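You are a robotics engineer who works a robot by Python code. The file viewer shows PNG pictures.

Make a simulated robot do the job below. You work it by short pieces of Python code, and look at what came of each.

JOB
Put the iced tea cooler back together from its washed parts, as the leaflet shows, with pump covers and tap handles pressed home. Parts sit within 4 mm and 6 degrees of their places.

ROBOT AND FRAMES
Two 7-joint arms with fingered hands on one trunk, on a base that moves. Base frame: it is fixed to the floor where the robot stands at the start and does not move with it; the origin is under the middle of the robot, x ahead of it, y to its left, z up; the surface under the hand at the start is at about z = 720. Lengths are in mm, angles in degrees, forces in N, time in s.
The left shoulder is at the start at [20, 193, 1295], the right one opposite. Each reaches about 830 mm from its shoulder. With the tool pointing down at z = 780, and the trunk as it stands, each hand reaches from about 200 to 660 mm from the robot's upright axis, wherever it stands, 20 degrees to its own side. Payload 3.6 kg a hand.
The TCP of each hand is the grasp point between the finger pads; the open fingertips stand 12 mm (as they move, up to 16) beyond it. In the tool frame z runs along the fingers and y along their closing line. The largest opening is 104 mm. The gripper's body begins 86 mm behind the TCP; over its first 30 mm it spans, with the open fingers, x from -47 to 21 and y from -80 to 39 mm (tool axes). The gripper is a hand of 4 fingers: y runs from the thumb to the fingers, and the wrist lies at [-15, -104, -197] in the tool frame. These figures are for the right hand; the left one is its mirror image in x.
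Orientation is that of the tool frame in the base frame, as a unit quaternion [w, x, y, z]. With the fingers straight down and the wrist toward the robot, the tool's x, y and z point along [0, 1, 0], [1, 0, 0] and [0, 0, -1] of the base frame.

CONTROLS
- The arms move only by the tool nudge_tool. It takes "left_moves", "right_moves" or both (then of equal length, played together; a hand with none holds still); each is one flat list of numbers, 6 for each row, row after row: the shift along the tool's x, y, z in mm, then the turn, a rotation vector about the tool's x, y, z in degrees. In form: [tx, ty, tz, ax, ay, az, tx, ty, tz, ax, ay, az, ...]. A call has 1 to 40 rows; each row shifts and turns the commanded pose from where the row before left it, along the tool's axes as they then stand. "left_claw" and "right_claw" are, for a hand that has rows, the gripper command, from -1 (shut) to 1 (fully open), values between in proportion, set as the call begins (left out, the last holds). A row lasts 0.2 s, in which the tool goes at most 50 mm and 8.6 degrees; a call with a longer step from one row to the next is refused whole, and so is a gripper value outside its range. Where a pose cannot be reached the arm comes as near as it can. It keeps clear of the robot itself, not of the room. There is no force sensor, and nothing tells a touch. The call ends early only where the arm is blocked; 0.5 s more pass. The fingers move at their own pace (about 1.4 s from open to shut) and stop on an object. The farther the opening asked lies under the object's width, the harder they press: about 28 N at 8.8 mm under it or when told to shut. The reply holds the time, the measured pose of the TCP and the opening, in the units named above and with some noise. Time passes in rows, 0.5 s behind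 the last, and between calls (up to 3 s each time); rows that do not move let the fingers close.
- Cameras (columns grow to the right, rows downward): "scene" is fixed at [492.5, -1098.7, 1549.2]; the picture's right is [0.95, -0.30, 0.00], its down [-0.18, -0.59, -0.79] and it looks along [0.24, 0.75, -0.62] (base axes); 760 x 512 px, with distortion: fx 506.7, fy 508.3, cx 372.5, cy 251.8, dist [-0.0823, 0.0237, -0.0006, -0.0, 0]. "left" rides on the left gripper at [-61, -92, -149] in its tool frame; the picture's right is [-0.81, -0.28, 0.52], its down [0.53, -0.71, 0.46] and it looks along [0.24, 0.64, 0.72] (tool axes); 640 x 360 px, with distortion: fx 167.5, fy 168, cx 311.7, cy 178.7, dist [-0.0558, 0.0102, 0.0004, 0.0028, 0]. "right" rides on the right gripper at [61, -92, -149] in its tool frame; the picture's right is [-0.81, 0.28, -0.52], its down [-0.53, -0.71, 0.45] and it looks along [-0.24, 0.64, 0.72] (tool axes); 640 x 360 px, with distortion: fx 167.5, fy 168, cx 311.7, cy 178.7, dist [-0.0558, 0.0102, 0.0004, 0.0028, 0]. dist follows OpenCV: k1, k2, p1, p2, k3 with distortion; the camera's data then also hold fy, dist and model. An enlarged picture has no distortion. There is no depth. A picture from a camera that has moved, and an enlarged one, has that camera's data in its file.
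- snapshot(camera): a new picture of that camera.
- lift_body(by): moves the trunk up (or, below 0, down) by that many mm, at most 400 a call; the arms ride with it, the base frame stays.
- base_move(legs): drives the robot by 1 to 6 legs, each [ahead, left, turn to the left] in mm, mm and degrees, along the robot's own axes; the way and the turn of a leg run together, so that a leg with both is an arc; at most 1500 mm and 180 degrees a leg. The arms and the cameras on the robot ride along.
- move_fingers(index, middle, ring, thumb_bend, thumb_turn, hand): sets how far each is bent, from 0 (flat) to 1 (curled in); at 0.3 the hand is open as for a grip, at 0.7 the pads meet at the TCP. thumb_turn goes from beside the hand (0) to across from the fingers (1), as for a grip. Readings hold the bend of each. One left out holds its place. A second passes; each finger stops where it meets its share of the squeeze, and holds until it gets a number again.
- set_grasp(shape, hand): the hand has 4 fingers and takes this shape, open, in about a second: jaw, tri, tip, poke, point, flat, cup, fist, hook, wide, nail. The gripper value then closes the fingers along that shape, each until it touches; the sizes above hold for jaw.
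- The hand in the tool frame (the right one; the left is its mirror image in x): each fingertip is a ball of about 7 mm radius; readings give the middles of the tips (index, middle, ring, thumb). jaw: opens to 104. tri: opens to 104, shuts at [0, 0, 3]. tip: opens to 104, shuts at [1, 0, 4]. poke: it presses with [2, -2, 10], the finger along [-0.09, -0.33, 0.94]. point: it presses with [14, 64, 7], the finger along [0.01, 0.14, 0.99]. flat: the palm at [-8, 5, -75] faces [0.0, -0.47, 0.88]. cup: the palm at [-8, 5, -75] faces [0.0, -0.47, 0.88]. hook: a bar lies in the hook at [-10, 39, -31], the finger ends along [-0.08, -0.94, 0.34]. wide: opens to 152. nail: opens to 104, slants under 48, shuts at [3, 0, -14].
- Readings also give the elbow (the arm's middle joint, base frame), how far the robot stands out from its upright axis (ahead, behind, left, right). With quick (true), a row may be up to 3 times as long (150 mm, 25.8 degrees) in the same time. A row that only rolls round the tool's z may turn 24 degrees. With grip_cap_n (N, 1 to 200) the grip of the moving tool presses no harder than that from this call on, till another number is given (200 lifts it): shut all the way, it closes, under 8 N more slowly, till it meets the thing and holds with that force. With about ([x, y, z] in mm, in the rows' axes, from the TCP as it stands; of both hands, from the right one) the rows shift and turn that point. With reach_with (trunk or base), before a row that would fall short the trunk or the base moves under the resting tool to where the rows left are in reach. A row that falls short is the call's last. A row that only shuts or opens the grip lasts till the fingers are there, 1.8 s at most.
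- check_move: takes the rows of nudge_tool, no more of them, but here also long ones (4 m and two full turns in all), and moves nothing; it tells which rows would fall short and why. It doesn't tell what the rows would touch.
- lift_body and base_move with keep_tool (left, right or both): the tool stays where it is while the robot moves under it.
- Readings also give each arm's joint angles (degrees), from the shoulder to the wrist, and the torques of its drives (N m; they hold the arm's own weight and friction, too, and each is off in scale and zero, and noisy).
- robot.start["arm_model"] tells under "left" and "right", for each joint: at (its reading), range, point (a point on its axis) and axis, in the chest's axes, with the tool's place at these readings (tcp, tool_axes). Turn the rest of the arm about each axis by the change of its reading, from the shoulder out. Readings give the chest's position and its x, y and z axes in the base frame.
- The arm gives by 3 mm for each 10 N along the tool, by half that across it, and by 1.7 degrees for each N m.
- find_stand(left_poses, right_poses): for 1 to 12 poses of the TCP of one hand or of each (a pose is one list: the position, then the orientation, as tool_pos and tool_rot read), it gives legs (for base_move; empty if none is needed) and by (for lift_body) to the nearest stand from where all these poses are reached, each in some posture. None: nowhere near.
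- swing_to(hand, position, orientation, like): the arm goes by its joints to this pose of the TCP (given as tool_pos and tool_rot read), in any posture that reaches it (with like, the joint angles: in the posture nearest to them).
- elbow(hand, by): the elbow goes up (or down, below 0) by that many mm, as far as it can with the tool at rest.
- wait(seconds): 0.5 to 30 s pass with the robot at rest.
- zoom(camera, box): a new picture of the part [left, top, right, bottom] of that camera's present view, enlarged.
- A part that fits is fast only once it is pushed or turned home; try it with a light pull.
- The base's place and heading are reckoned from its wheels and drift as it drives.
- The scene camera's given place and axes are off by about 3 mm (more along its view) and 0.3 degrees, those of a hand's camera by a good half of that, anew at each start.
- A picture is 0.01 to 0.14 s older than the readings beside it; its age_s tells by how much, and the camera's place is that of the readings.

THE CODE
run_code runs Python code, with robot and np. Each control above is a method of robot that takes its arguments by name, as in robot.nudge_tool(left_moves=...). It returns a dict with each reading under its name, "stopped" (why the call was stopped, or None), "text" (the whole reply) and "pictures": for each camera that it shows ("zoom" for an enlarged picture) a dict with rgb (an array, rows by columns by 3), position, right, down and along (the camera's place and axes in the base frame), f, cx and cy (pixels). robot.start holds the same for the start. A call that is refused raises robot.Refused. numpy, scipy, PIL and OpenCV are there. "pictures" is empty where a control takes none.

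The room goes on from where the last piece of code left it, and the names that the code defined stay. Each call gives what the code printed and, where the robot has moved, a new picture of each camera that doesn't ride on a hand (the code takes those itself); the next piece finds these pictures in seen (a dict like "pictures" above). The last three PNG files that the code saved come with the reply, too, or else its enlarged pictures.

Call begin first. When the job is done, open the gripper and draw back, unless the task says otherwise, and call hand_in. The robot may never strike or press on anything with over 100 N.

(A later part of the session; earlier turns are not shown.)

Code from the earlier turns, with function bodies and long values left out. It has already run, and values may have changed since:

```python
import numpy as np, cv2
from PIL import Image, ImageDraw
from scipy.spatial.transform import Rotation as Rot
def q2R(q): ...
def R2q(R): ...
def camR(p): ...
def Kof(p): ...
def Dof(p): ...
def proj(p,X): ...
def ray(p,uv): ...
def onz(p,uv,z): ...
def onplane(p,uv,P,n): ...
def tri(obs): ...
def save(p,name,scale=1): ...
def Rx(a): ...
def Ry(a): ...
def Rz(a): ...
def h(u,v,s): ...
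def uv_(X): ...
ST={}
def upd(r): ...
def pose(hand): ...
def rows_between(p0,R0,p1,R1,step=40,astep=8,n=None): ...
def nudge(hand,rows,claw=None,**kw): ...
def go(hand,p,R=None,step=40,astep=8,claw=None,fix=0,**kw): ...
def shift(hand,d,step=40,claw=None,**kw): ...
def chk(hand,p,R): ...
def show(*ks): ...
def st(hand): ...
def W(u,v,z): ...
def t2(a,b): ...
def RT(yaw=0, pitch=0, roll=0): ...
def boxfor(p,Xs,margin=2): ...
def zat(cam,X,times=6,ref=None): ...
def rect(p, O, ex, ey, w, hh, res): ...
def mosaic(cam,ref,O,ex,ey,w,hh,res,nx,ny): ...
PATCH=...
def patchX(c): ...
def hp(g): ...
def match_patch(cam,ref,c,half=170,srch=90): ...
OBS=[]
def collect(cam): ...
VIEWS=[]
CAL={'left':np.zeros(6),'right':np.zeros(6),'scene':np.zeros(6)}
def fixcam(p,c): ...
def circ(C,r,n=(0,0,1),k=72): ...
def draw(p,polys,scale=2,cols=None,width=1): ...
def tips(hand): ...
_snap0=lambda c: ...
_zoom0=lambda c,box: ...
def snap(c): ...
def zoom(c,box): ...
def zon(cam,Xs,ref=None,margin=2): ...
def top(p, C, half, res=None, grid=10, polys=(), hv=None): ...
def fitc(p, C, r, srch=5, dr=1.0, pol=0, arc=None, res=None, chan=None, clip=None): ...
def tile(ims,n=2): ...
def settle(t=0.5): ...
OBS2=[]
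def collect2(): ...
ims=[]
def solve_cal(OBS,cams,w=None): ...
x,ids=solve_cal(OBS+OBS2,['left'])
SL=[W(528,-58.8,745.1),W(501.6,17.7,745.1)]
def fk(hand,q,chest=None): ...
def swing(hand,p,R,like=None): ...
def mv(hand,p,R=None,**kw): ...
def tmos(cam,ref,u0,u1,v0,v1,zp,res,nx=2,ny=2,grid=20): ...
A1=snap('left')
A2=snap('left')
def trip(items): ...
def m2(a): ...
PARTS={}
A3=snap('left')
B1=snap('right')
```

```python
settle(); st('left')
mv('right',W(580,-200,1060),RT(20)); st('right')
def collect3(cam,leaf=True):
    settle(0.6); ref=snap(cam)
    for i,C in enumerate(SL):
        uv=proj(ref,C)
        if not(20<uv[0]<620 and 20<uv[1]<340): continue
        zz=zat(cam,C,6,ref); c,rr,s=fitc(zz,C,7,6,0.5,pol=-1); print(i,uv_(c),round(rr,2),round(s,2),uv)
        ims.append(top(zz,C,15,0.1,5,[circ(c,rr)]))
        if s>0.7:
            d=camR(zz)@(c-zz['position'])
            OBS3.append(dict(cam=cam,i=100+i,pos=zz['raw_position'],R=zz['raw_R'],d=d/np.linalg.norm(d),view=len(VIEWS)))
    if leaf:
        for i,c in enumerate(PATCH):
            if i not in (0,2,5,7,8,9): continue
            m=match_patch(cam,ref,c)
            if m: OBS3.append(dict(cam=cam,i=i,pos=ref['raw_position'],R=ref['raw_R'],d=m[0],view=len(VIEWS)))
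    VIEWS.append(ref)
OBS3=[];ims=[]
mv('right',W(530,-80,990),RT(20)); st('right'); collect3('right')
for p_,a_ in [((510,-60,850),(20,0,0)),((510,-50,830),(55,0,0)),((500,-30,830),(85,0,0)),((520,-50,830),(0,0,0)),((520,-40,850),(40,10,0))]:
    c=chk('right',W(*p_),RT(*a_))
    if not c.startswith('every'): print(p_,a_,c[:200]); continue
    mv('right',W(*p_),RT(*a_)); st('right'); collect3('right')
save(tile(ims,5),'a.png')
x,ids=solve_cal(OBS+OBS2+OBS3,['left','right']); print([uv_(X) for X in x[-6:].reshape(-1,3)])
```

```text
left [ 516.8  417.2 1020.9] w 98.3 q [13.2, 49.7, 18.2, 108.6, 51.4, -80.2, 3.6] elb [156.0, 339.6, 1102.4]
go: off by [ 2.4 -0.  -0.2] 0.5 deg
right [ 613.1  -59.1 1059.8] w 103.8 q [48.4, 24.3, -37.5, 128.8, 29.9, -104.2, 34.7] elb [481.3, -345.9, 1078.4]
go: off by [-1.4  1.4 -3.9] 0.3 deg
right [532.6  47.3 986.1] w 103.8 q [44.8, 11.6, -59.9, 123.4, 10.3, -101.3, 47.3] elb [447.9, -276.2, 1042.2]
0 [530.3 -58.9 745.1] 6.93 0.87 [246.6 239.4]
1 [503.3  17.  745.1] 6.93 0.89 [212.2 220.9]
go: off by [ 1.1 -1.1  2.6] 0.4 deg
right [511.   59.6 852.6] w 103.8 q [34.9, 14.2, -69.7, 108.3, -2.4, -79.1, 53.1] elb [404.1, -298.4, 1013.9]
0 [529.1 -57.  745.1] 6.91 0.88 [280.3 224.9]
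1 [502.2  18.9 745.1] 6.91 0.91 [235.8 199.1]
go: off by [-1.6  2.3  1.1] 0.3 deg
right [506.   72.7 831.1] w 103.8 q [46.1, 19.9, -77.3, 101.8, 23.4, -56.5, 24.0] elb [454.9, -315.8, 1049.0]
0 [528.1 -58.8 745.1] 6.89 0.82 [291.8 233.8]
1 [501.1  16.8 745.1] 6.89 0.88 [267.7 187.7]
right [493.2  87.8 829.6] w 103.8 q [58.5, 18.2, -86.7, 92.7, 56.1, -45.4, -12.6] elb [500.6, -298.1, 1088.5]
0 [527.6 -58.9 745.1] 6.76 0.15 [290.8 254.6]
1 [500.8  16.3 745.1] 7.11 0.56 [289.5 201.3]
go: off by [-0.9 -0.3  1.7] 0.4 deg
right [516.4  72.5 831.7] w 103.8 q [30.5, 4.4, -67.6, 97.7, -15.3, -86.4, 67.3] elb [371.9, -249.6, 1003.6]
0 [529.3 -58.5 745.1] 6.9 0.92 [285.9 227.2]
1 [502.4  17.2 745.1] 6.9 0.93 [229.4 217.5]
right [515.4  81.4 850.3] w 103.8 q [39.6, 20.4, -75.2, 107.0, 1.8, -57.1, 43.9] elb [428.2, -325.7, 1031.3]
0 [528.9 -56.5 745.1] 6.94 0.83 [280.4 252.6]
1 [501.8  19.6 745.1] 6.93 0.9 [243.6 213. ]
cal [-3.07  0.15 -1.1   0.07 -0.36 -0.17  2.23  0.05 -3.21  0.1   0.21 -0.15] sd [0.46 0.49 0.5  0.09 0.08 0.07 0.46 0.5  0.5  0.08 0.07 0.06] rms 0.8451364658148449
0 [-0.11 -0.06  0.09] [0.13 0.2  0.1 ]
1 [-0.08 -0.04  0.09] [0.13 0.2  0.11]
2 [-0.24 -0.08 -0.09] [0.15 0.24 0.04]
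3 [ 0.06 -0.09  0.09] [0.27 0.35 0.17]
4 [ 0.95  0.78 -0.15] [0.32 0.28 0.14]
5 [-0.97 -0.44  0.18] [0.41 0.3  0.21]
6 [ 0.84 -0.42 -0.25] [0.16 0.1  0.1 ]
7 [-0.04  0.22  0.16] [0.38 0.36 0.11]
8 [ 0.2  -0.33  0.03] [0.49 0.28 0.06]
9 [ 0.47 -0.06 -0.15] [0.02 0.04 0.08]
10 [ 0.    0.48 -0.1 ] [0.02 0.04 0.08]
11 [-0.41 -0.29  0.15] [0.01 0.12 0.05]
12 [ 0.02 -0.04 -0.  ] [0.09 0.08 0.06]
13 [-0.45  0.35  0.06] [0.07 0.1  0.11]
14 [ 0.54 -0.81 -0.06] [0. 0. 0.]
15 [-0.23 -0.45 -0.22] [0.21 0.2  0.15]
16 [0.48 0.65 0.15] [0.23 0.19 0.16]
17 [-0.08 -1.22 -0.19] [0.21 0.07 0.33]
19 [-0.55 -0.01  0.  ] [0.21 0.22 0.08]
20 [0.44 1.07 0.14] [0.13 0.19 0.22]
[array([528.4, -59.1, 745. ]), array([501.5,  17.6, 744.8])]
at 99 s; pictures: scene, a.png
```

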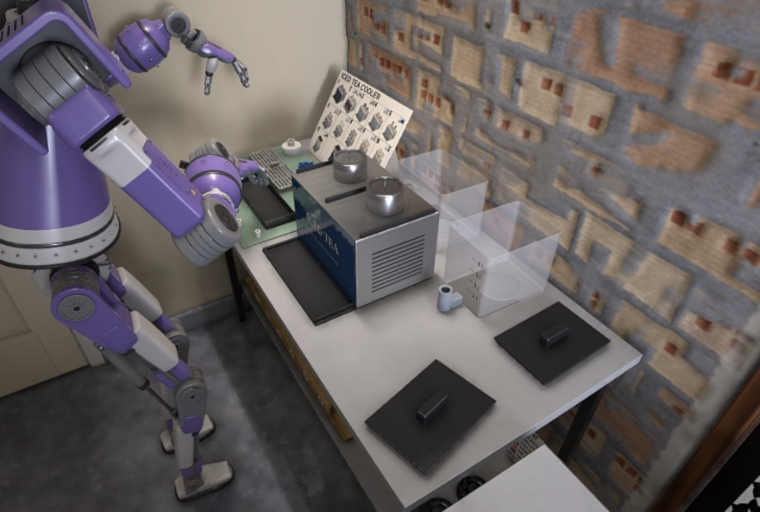

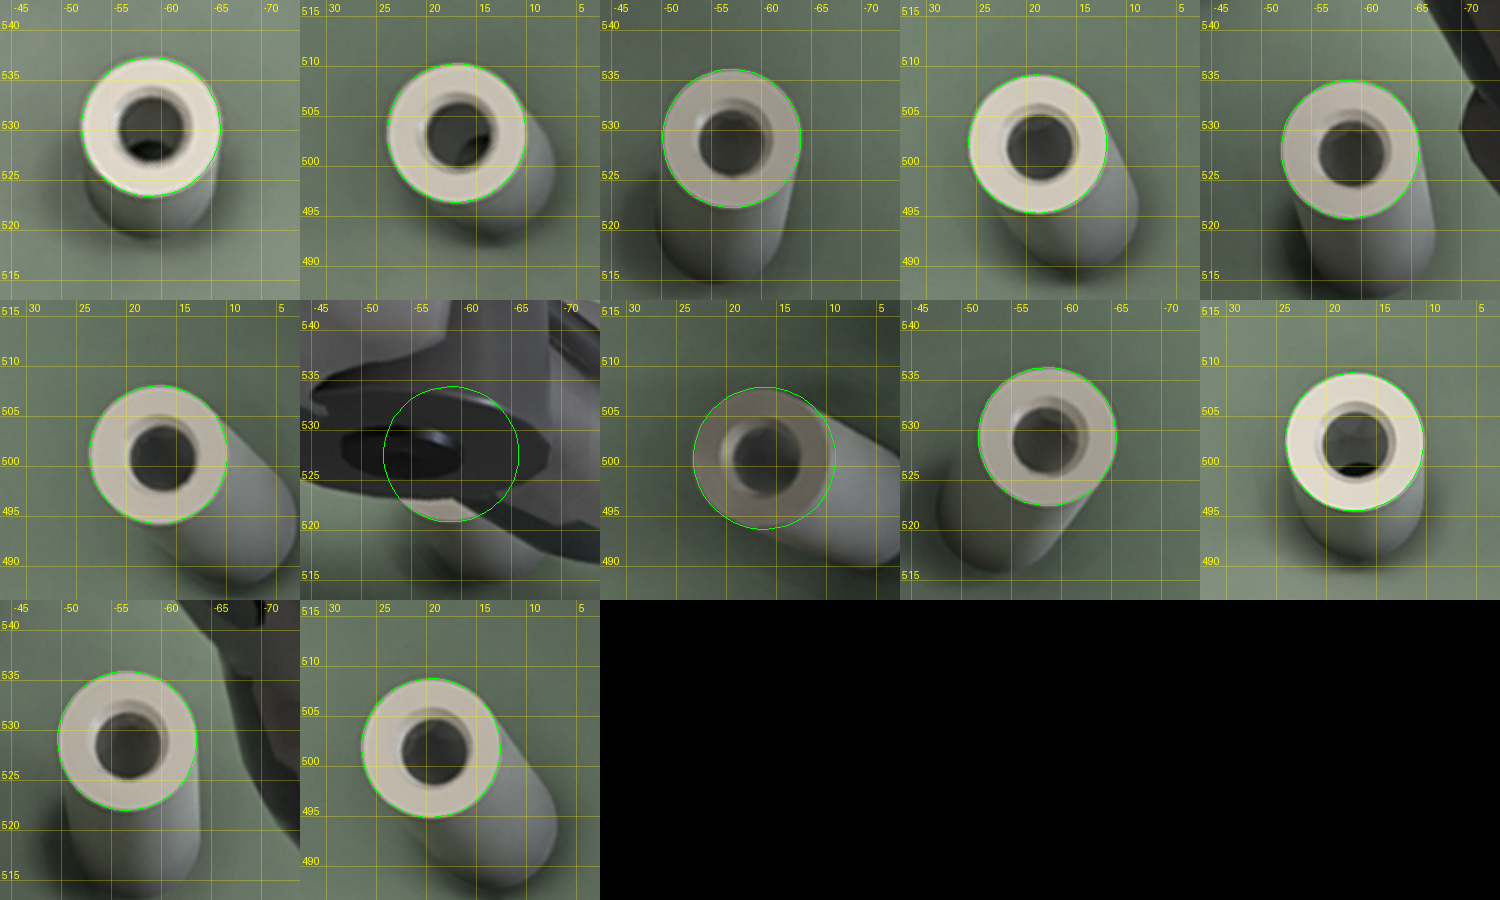

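```python
CAL['right']=np.array([2.2,0.05,-3.0,0.1,0.2,-0.15])
mv('right',W(490,-200,900),RT(20)); mv('right',W(440,-480,860),RT(10)); st('right')
mv('right',W(370,-540,820),RT(-10)); st('right')
mv('left',W(600,0,1060),RT(-18,0,-20)); st('left')
ims=[]
for shape,cl in [('jaw',-1),('jaw',-0.4),('jaw',0.3),('jaw',1),('tri',-0.7),('wide',0.4)]:
    if ST['left_shape']!=shape: upd(robot.set_grasp(shape=shape,hand='left'))
    nudge('left',[0]*6,claw=cl); settle(1)
    print(shape,cl,ST['left_gripper_width'],ST['left_fingertips'])
    p,R=pose('left'); zz=zon('scene',[p+R@np.array([0,y,z_]) for y in(-90,90) for z_ in (-130,20)])
    O=p+R@np.array([0,-100,-130]); im=Image.fromarray(rect(zz,O,R[:,1],R[:,2],200,150,0.3)); d=ImageDraw.Draw(im,'RGBA')
    for y in range(-100,100,20): d.line([(y+100)/.3,0,(y+100)/.3,500],fill=(255,255,0,60)); d.text(((y+100)/.3+2,2),str(y),fill='yellow')
    for z_ in range(-120,20,20): d.line([0,(z_+130)/.3,700,(z_+130)/.3],fill=(255,255,0,60)); d.text((2,(z_+130)/.3),str(z_),fill='yellow')
    for t in ST['left_fingertips'][::3]: d.ellipse([(t[1]+93)/.3,(t[2]+123)/.3,(t[1]+107)/.3,(t[2]+137)/.3],outline='lime')
    ims.append(np.array(im))
save(tile(ims,2),'a.png')
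```

```text
go: off by [ 0.7  2.1 -1.6] 0.5 deg
right [ 540.2 -363.7  859.5] w 103.8 q [10.4, 91.0, -57.2, 124.0, -11.1, -27.2, 91.2] elb [347.5, -578.8, 1277.0]
go: off by [ 0.8 -1.2  1.8] 0.4 deg
right [ 486.6 -439.9  821.8] w 103.8 q [3.8, 92.0, -67.5, 120.0, -34.9, -40.3, 128.5] elb [342.1, -580.5, 1278.2]
go: off by [ 1.  -2.4 -3.2] 0.5 deg
left [ 584.4  137.7 1056.8] w 98.3 q [33.7, 31.7, -8.7, 122.4, 53.6, -91.4, 23.6] elb [266.6, 279.6, 1058.8]
jaw -1 10.1 [[-6.2, 36.4, 3.6], [10.9, 2.9, 4.1], [28.3, 7.6, 0.1], [-1.2, -3.3, 3.3]]
jaw -0.4 30.5 [[-5.8, 23.6, 3.8], [11.0, 22.5, 3.9], [26.9, 22.5, 0.3], [0.2, -24.3, 3.0]]
jaw 0.3 68.8 [[-6.1, 41.2, 3.7], [10.9, 40.5, 4.2], [27.2, 41.6, -0.1], [1.2, -42.1, 2.8]]
jaw 1 96.2 [[-5.9, 56.9, 2.6], [11.3, 57.7, 3.9], [27.7, 59.9, 1.3], [0.0, -58.6, 1.2]]
tri -0.7 16.3 [[-9.2, 15.0, 3.9], [9.3, 14.9, 4.0], [24.9, -6.4, -54.6], [-0.1, -15.2, 3.0]]
wide 0.4 104.4 [[-5.9, 55.0, 3.9], [10.5, 59.5, 2.8], [26.7, 60.4, -1.5], [0.3, -60.8, 1.7]]
at 133 s; pictures: scene, a.png
```

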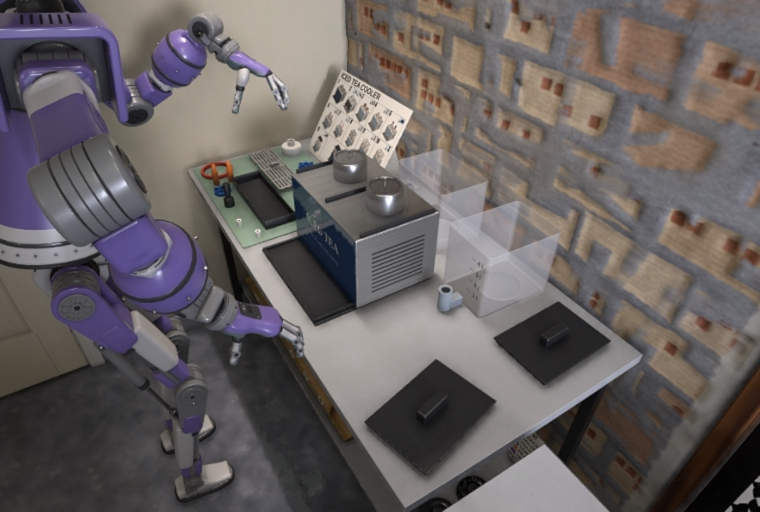

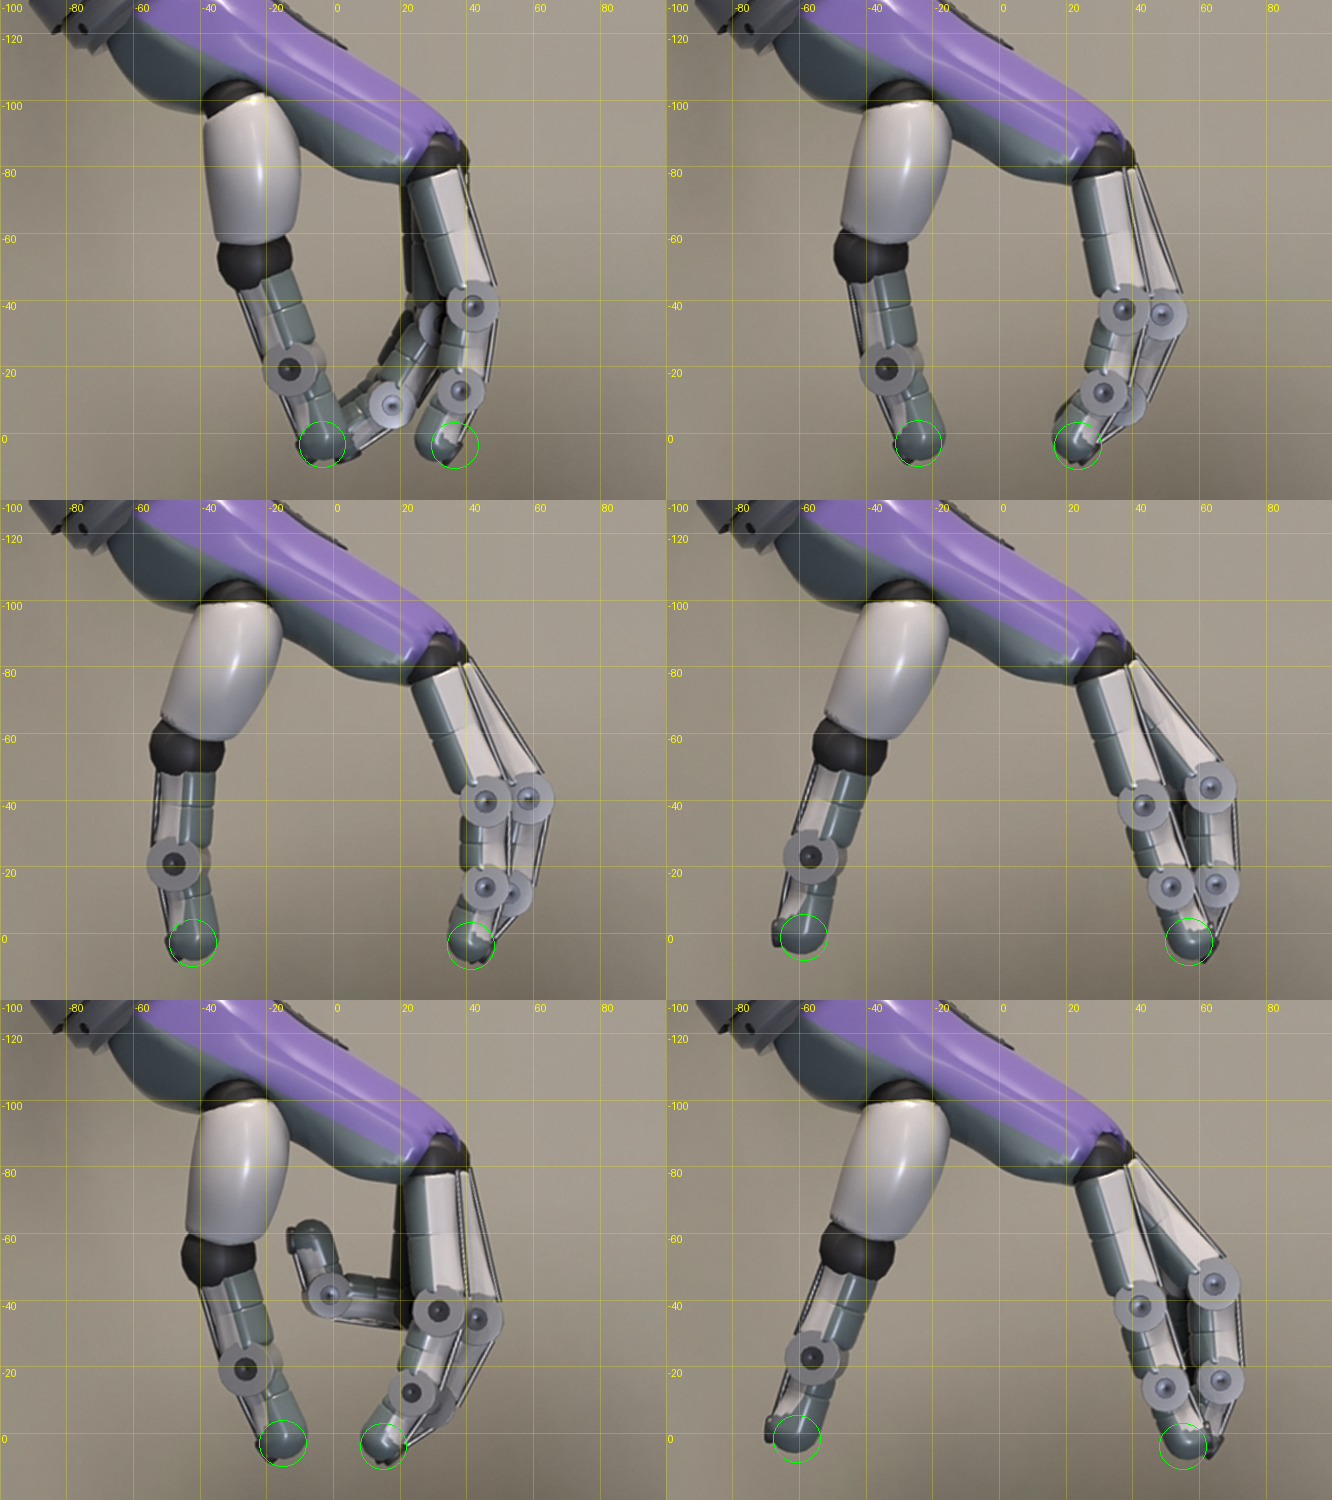

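```python
def claw_for(w,mx=104.): return 2*w/mx-1
def grip(hand,cl,t=0.6,**kw):
    nudge(hand,[0]*6,claw=cl,**kw); settle(t); print('grip',ST[hand+'_gripper_width'],ST[hand+'_fingertips'])
def fine(hand,p,R=None,n=3,tol=0.3):
    R=pose(hand)[1] if R is None else R
    for k in range(n):
        p0,R0=pose(hand); e=np.linalg.norm(p-p0); a=np.degrees(np.linalg.norm(Rot.from_matrix(R0.T@R).as_rotvec()))
        if e<tol and a<0.2: break
        nudge(hand,rows_between(p0,R0,np.array(p),R,10,3))
    p0,R0=pose(hand); print('fine err',uv_(p0-p),round(np.degrees(np.linalg.norm(Rot.from_matrix(R0.T@R).as_rotvec())),2))
def rectP(u0,u1,v0,v1,z): return np.array([W(u0,v0,z),W(u1,v0,z),W(u1,v1,z),W(u0,v1,z),W(u0,v0,z)])
upd(robot.set_grasp(shape='jaw',hand='left'))
mv('left',W(556,90,900),RT(0),claw=claw_for(32)); mv('left',W(556,90,800),RT(0),step=25); fine('left',W(556,90,800),RT(0)); st('left'); print(ST['left_fingertips'])
print(chk('left',W(521,-290,745),RT(0))[:200])
A=snap('left'); save(A,'l.png',1.5)
save(tmos('left',A,530,670,-70,270,751,0.25,4,2,10),'a.png')
```

```text
go: off by [-2.7 -2.2  2.8] 0.3 deg
go: off by [ 0.8 -2.1 -4.7] 0.2 deg
fine err [-0.7  1.   0.3] 0.15
left [518.7 218.1 800.3] w 31.0 q [2.1, 30.3, -14.6, 109.1, 10.1, -56.7, 27.2] elb [126.5, 239.1, 1016.4]
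[[-6.0, 21.7, 4.1], [10.6, 23.0, 4.1], [26.9, 24.1, 0.7], [0.5, -24.2, 3.0]]
every row is in reach
left fingertips at the last pose, as now bent (base frame): [[598.0, -161.0, 742.0], [594.0, -145.0, 742.0], [591.0, -129.0, 745.0], [551.0, -166.0, 743.0]]
at 138 s; pictures: scene, l.png, a.png
```

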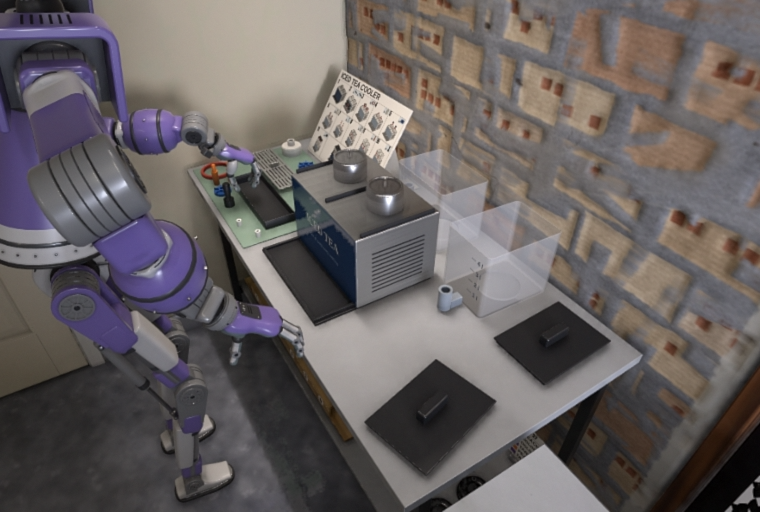

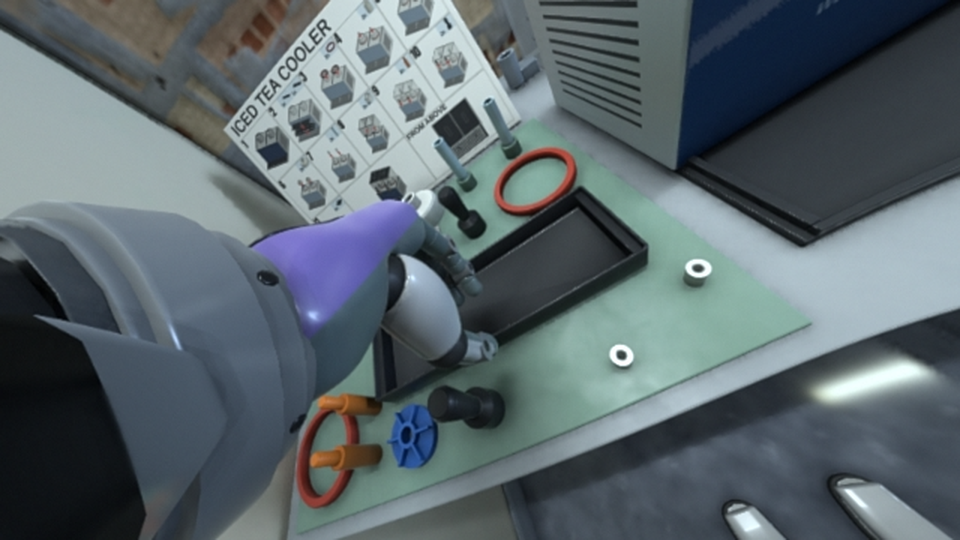

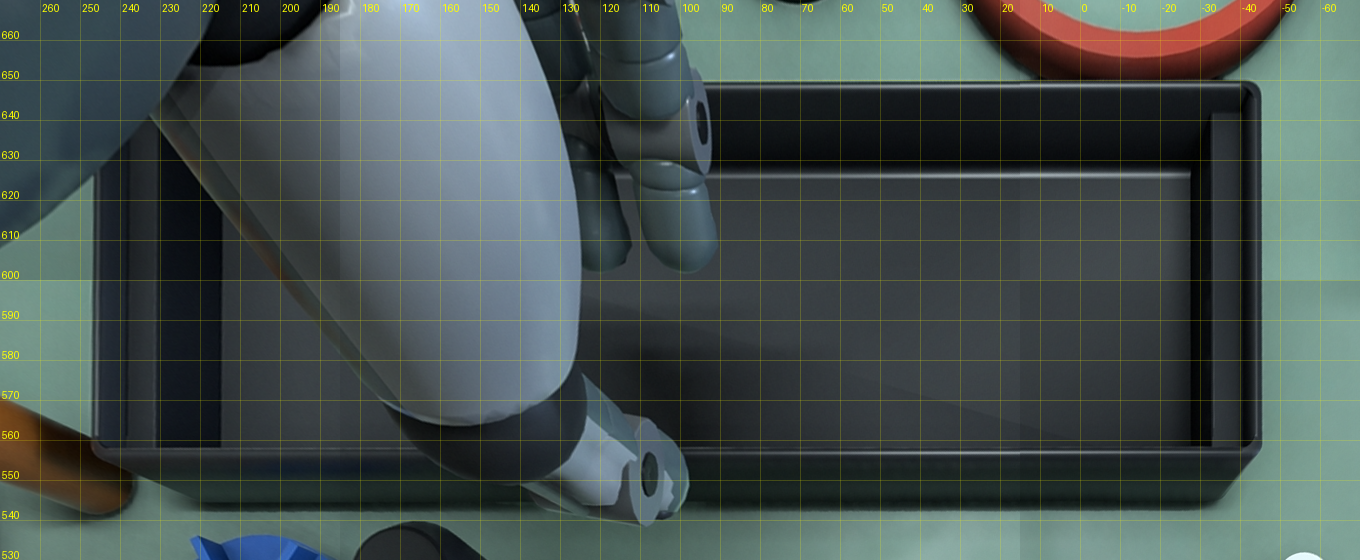

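```python
mv('left',W(557,90,765),RT(0),step=15); mv('left',W(557,90,745),RT(0),step=7); fine('left',W(557,90,745),RT(0),2,0.6)
grip('left',-1,1.0); st('left')
A=snap('left'); a=tmos('left',A,530,670,-70,270,751,0.25,4,2,10); Ptray=pose('left')
shift('left',[0,0,15],step=5); settle(); st('left'); print(ST['left_fingertips'])
A=snap('left'); b=tmos('left',A,530,670,-70,270,751+pose('left')[0][2]-Ptray[0][2],0.25,4,2,10)
save(np.vstack([a,b]),'a.png')
zz=zon('scene',rectP(500,680,-60,260,760)); save(zz,'b.png',1.5)
```

```text
go: off by [ 1.7 -0.5 -1.8] 0.2 deg
go: off by [0.  0.9 1.7] 0.4 deg
fine err [-0.8 -0.7  1.4] 0.06
grip 0.0 [[-6.8, 5.6, 2.9], [6.4, 5.1, 3.7], [27.9, 2.9, -1.3], [-2.3, -6.5, 2.7]]
left [520.  216.7 746.3] w 0.0 q [3.1, 26.8, -16.7, 97.7, 7.2, -47.0, 26.2] elb [131.1, 222.2, 1009.0]
left [520.3 216.5 760. ] w 0.0 q [2.7, 27.7, -16.1, 101.1, 8.1, -50.0, 26.3] elb [133.3, 225.8, 1014.5]
[[-6.8, 6.8, 4.7], [5.7, 5.9, 5.3], [27.2, 3.4, -0.7], [-1.3, -6.5, 2.9]]
at 146 s; pictures: scene, a.png, b.png
```

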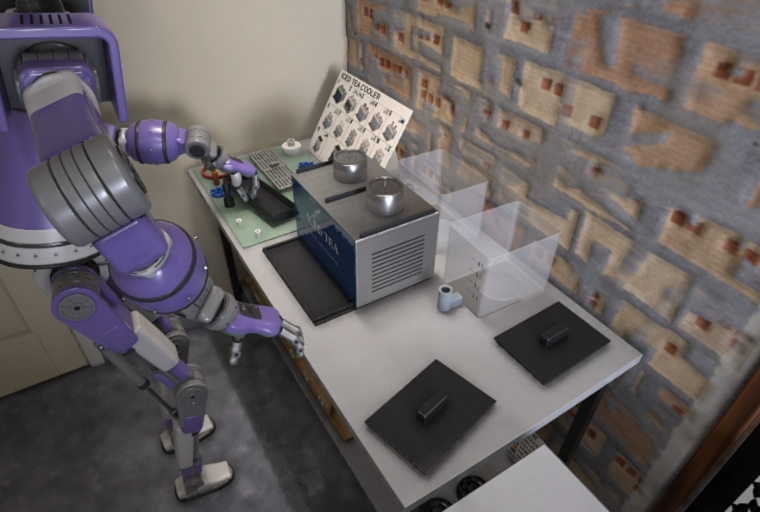

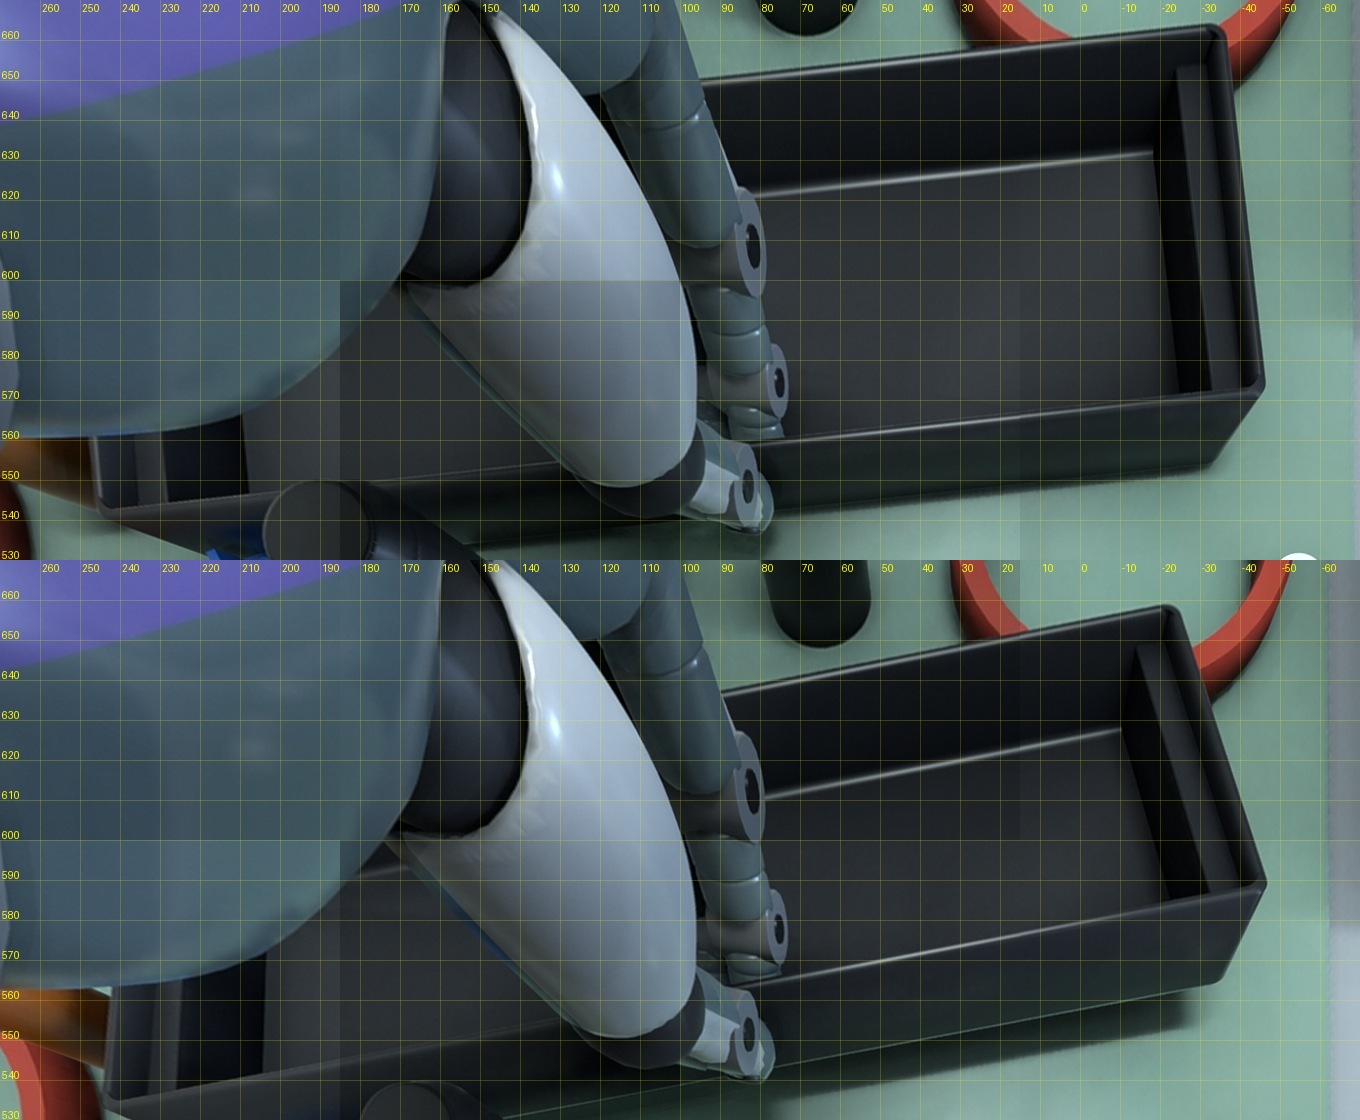

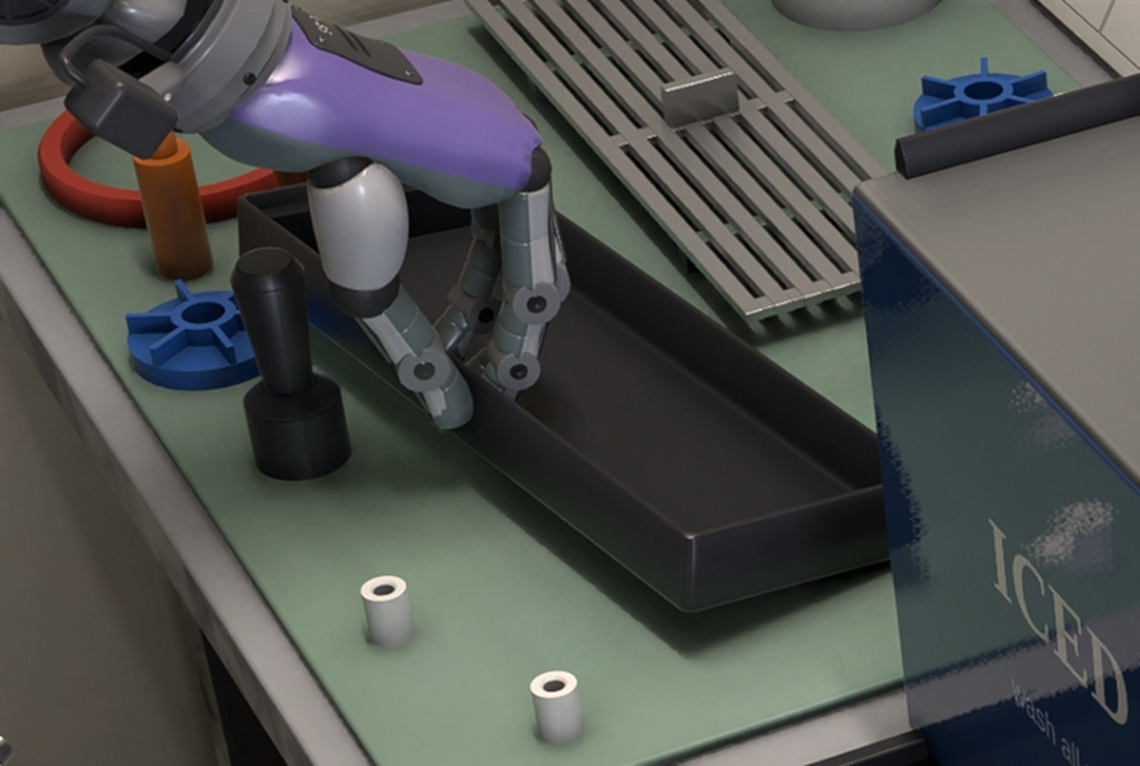

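```python
shift('left',[0,0,-14.5],step=4); grip('left',claw_for(28),0.8)
shift('left',[0,0,100],step=20); mv('left',W(640,150,880),RT(0)); settle()
A=snap('left'); print(uv_(A['position'])); save(tmos('left',A,510,690,-70,290,751,0.25,4,2,10),'a.png')
```

```text
grip 28.7 [[-6.3, 21.1, 3.8], [10.2, 21.5, 4.2], [27.3, 20.7, 0.2], [-0.2, -21.5, 2.4]]
go: off by [1.  0.5 2.3] 0.1 deg
[ 548.3   91.2 1033.5]
at 152 s; pictures: scene, a.png
```

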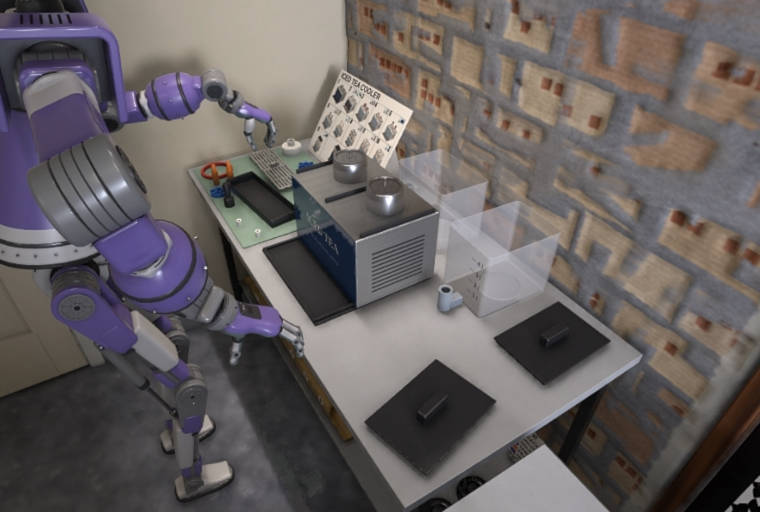

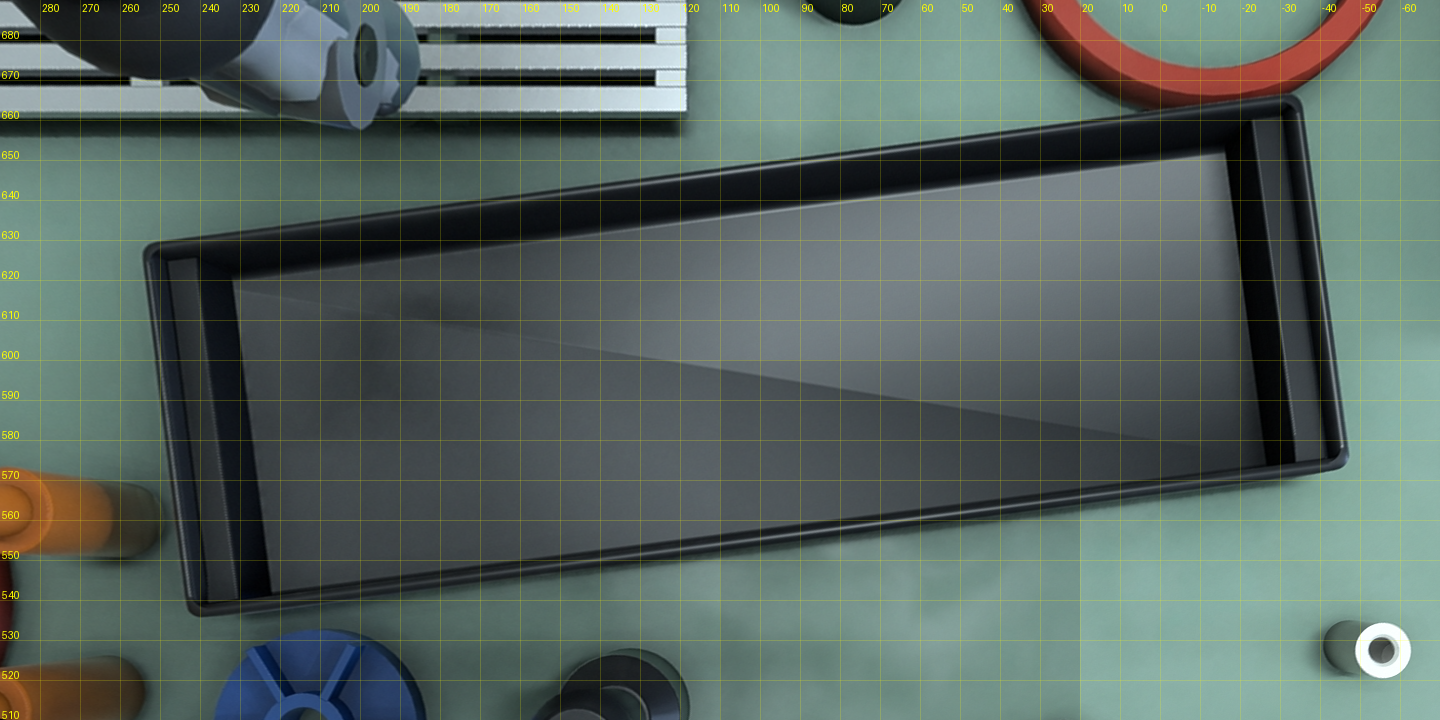

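```python
upd(robot.set_grasp(shape='tri',hand='left')); grip('left',1)
Rt=RT(7.45)
mv('left',W(601.5,103.9,800),Rt,step=25); mv('left',W(601.5,103.9,765),Rt,step=10); fine('left',W(601.5,103.9,765),Rt,1)
mv('left',W(601.5,103.9,747),Rt,step=5); st('left'); print(uv_(pose('left')[0]),ST['left_fingertips'])
zz=zon('scene',rectP(520,680,20,180,760)); save(zz,'b.png',1.5)
```

```text
grip 103.8 [[-8.8, 58.4, 2.8], [8.8, 59.2, 4.8], [24.4, -6.9, -55.4], [0.0, -58.8, 2.3]]
go: off by [-0.3  1.6 -2.2] 0.4 deg
go: off by [-0.4  0.5  1.5] 0.5 deg
fine err [-0.5 -0.   0.3] 0.42
go: off by [ 0.5 -0.9 -1.1] 0.4 deg
left [561.1 240.5 745.9] w 103.4 q [10.7, 22.7, -15.2, 89.9, 4.8, -49.7, 28.9] elb [175.7, 209.0, 1005.7]
[601.7 102.9 745.9] [[-8.8, 58.4, 2.8], [8.8, 59.2, 4.8], [24.4, -6.9, -55.4], [0.0, -58.8, 2.3]]
at 158 s; pictures: scene, b.png
```

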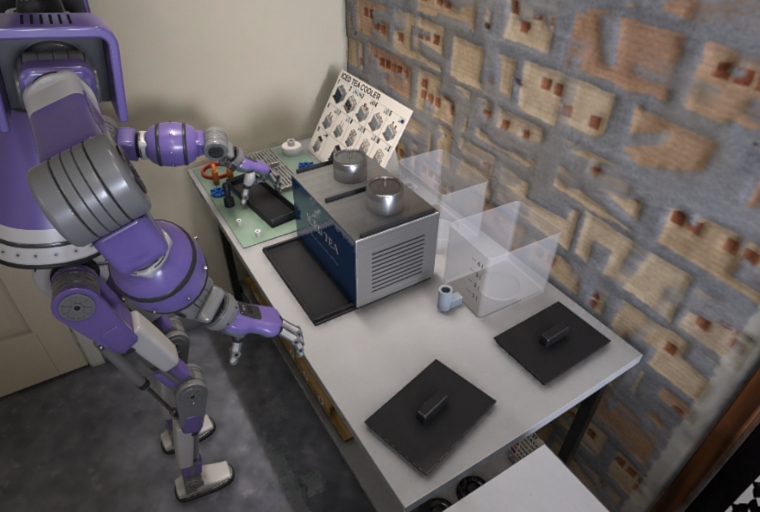

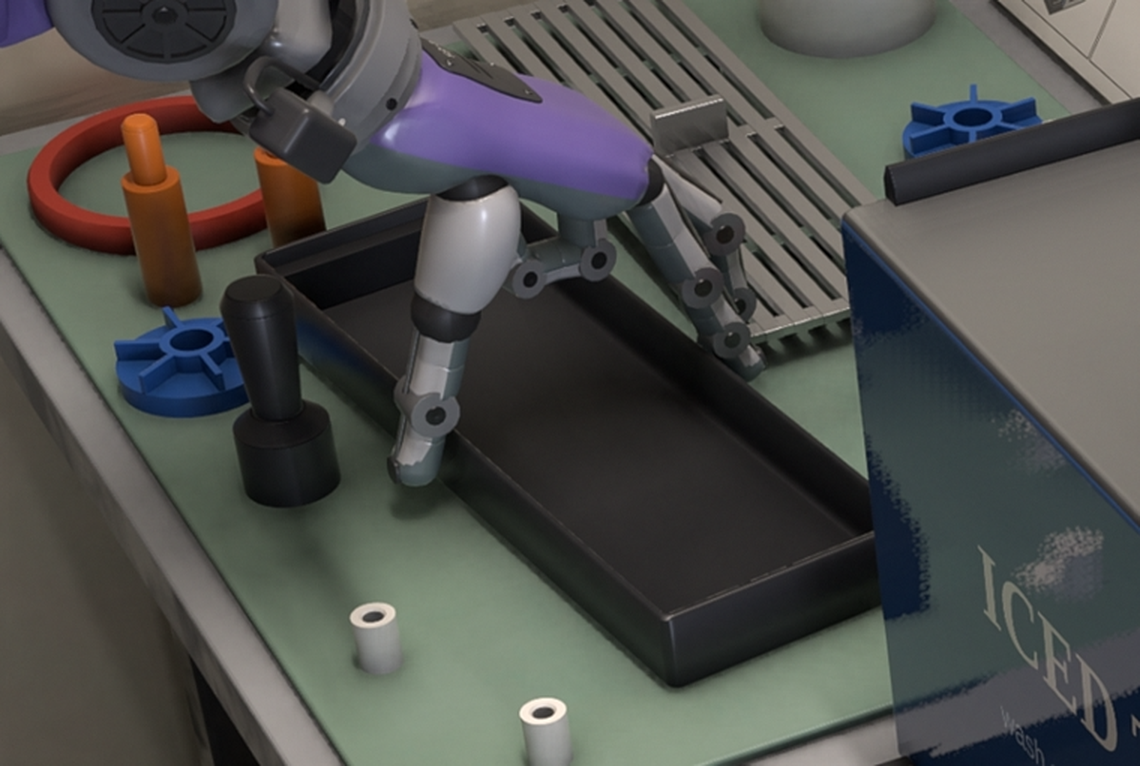

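```python
grip('left',-1,1.0,grip_cap_n=15); st('left'); Ptray=pose('left')
shift('left',[0,0,20],step=5); settle(); st('left'); print(ST['left_fingertips'])
A=snap('left'); b=tmos('left',A,510,690,-70,290,751+pose('left')[0][2]-Ptray[0][2],0.25,4,2,10)
save(b,'a.png')
zz=zon('scene',rectP(500,680,-60,260,760)); save(zz,'b.png',1.5)
```

```text
grip 92.9 [[-8.9, 53.2, 3.6], [8.8, 52.1, 3.6], [24.7, -6.3, -64.8], [0.6, -54.5, 3.0]]
left [560.9 240.8 746. ] w 92.9 q [10.7, 22.7, -15.2, 89.9, 4.7, -49.8, 29.0] elb [175.7, 209.0, 1005.7]
left [560.7 240.8 765.5] w 92.9 q [10.2, 23.8, -14.5, 94.3, 5.8, -53.4, 28.8] elb [171.1, 218.4, 1005.0]
[[-8.9, 53.2, 3.6], [8.8, 52.1, 3.6], [25.1, -6.3, -65.1], [0.6, -54.5, 3.0]]
at 162 s; pictures: scene, a.png, b.png
```

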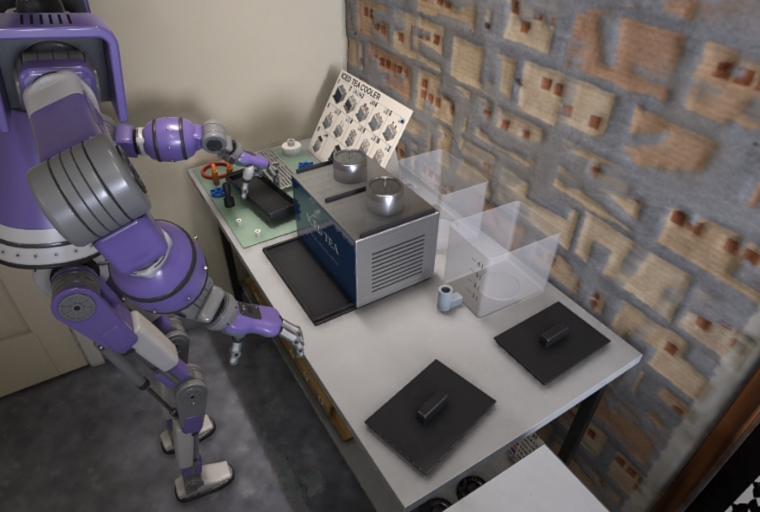

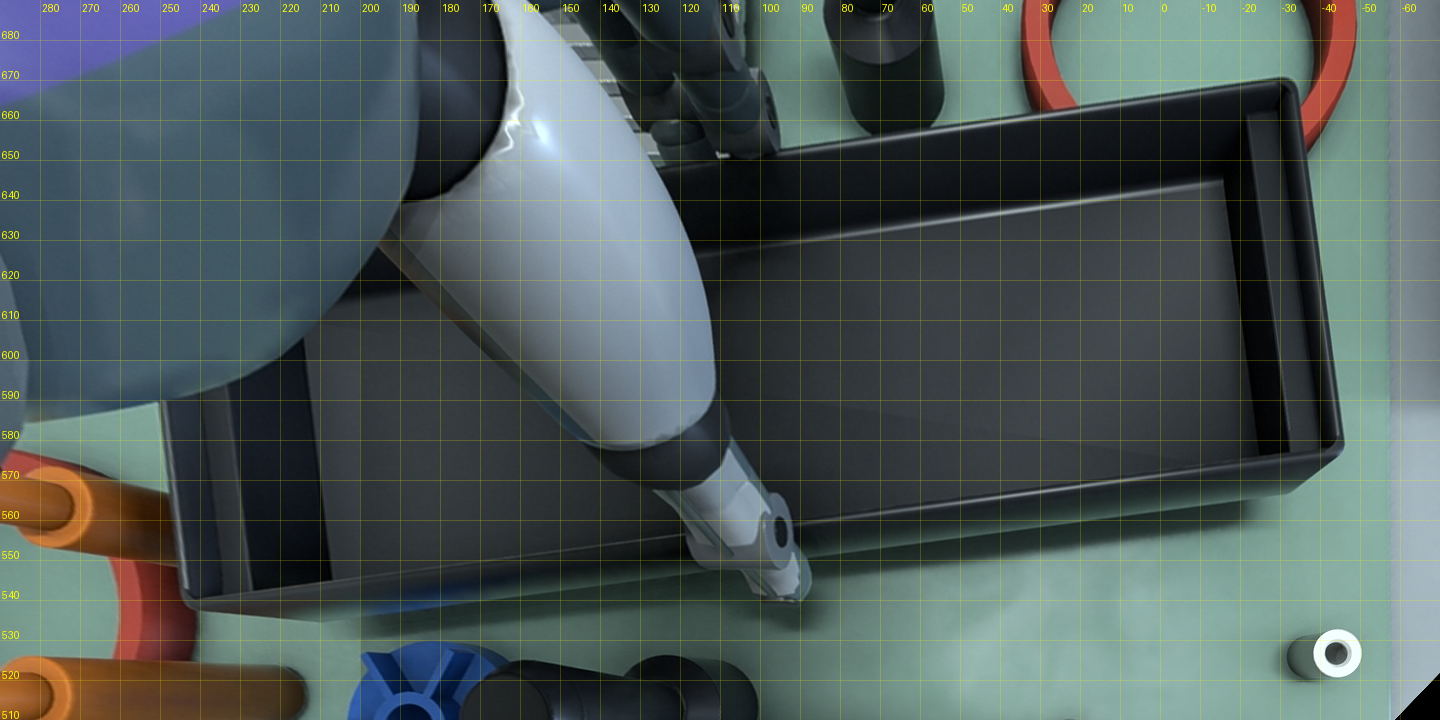

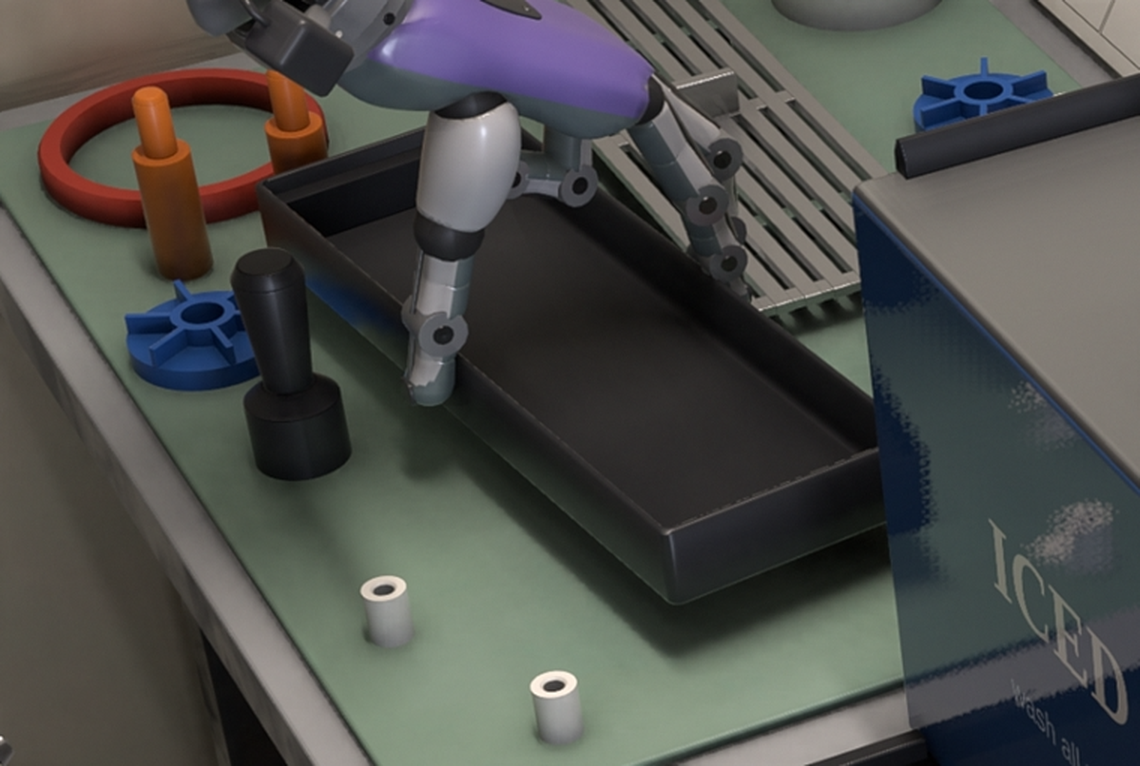

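```python
mv('left',W(601,103,865),step=20); mv('left',W(535,60,865),RT(0),step=20); mv('left',W(535,-281,850),RT(0),step=25); st('left')
mv('left',W(535,-281,790),RT(0),step=15); fine('left',W(535,-281,790),RT(0),2); st('left'); print(ST['left_fingertips'])
A=snap('left'); save(A,'l.png',1.5)
zz=zon('scene',rectP(480,630,-450,-110,750)); save(zz,'b.png',1.5)
a=tmos('left',A,470,640,-460,-100,795,0.26,4,2,10); b=tmos('left',A,470,640,-460,-100,736,0.26,4,2,10); save(np.vstack([a,b]),'a.png')
```

```text
go: off by [-1.3 -2.7  1.7] 0.3 deg
go: off by [-0.7  0.6  1.6] 0.2 deg
left [ 585.1 -147.7  851.6] w 93.7 q [29.4, -6.5, -61.4, 90.1, -20.1, -86.7, 61.4] elb [296.4, 61.3, 1006.3]
fine err [-0.9 -0.9  0.4] 0.16
left [ 585.1 -149.4  790.4] w 93.7 q [36.1, -3.5, -73.2, 78.9, -13.6, -79.3, 75.7] elb [321.3, 81.6, 1016.1]
[[-7.5, 52.0, 4.2], [8.7, 50.8, 5.6], [24.7, -4.5, -66.4], [1.4, -55.2, 3.9]]
at 170 s; pictures: scene, l.png, b.png, a.png
```

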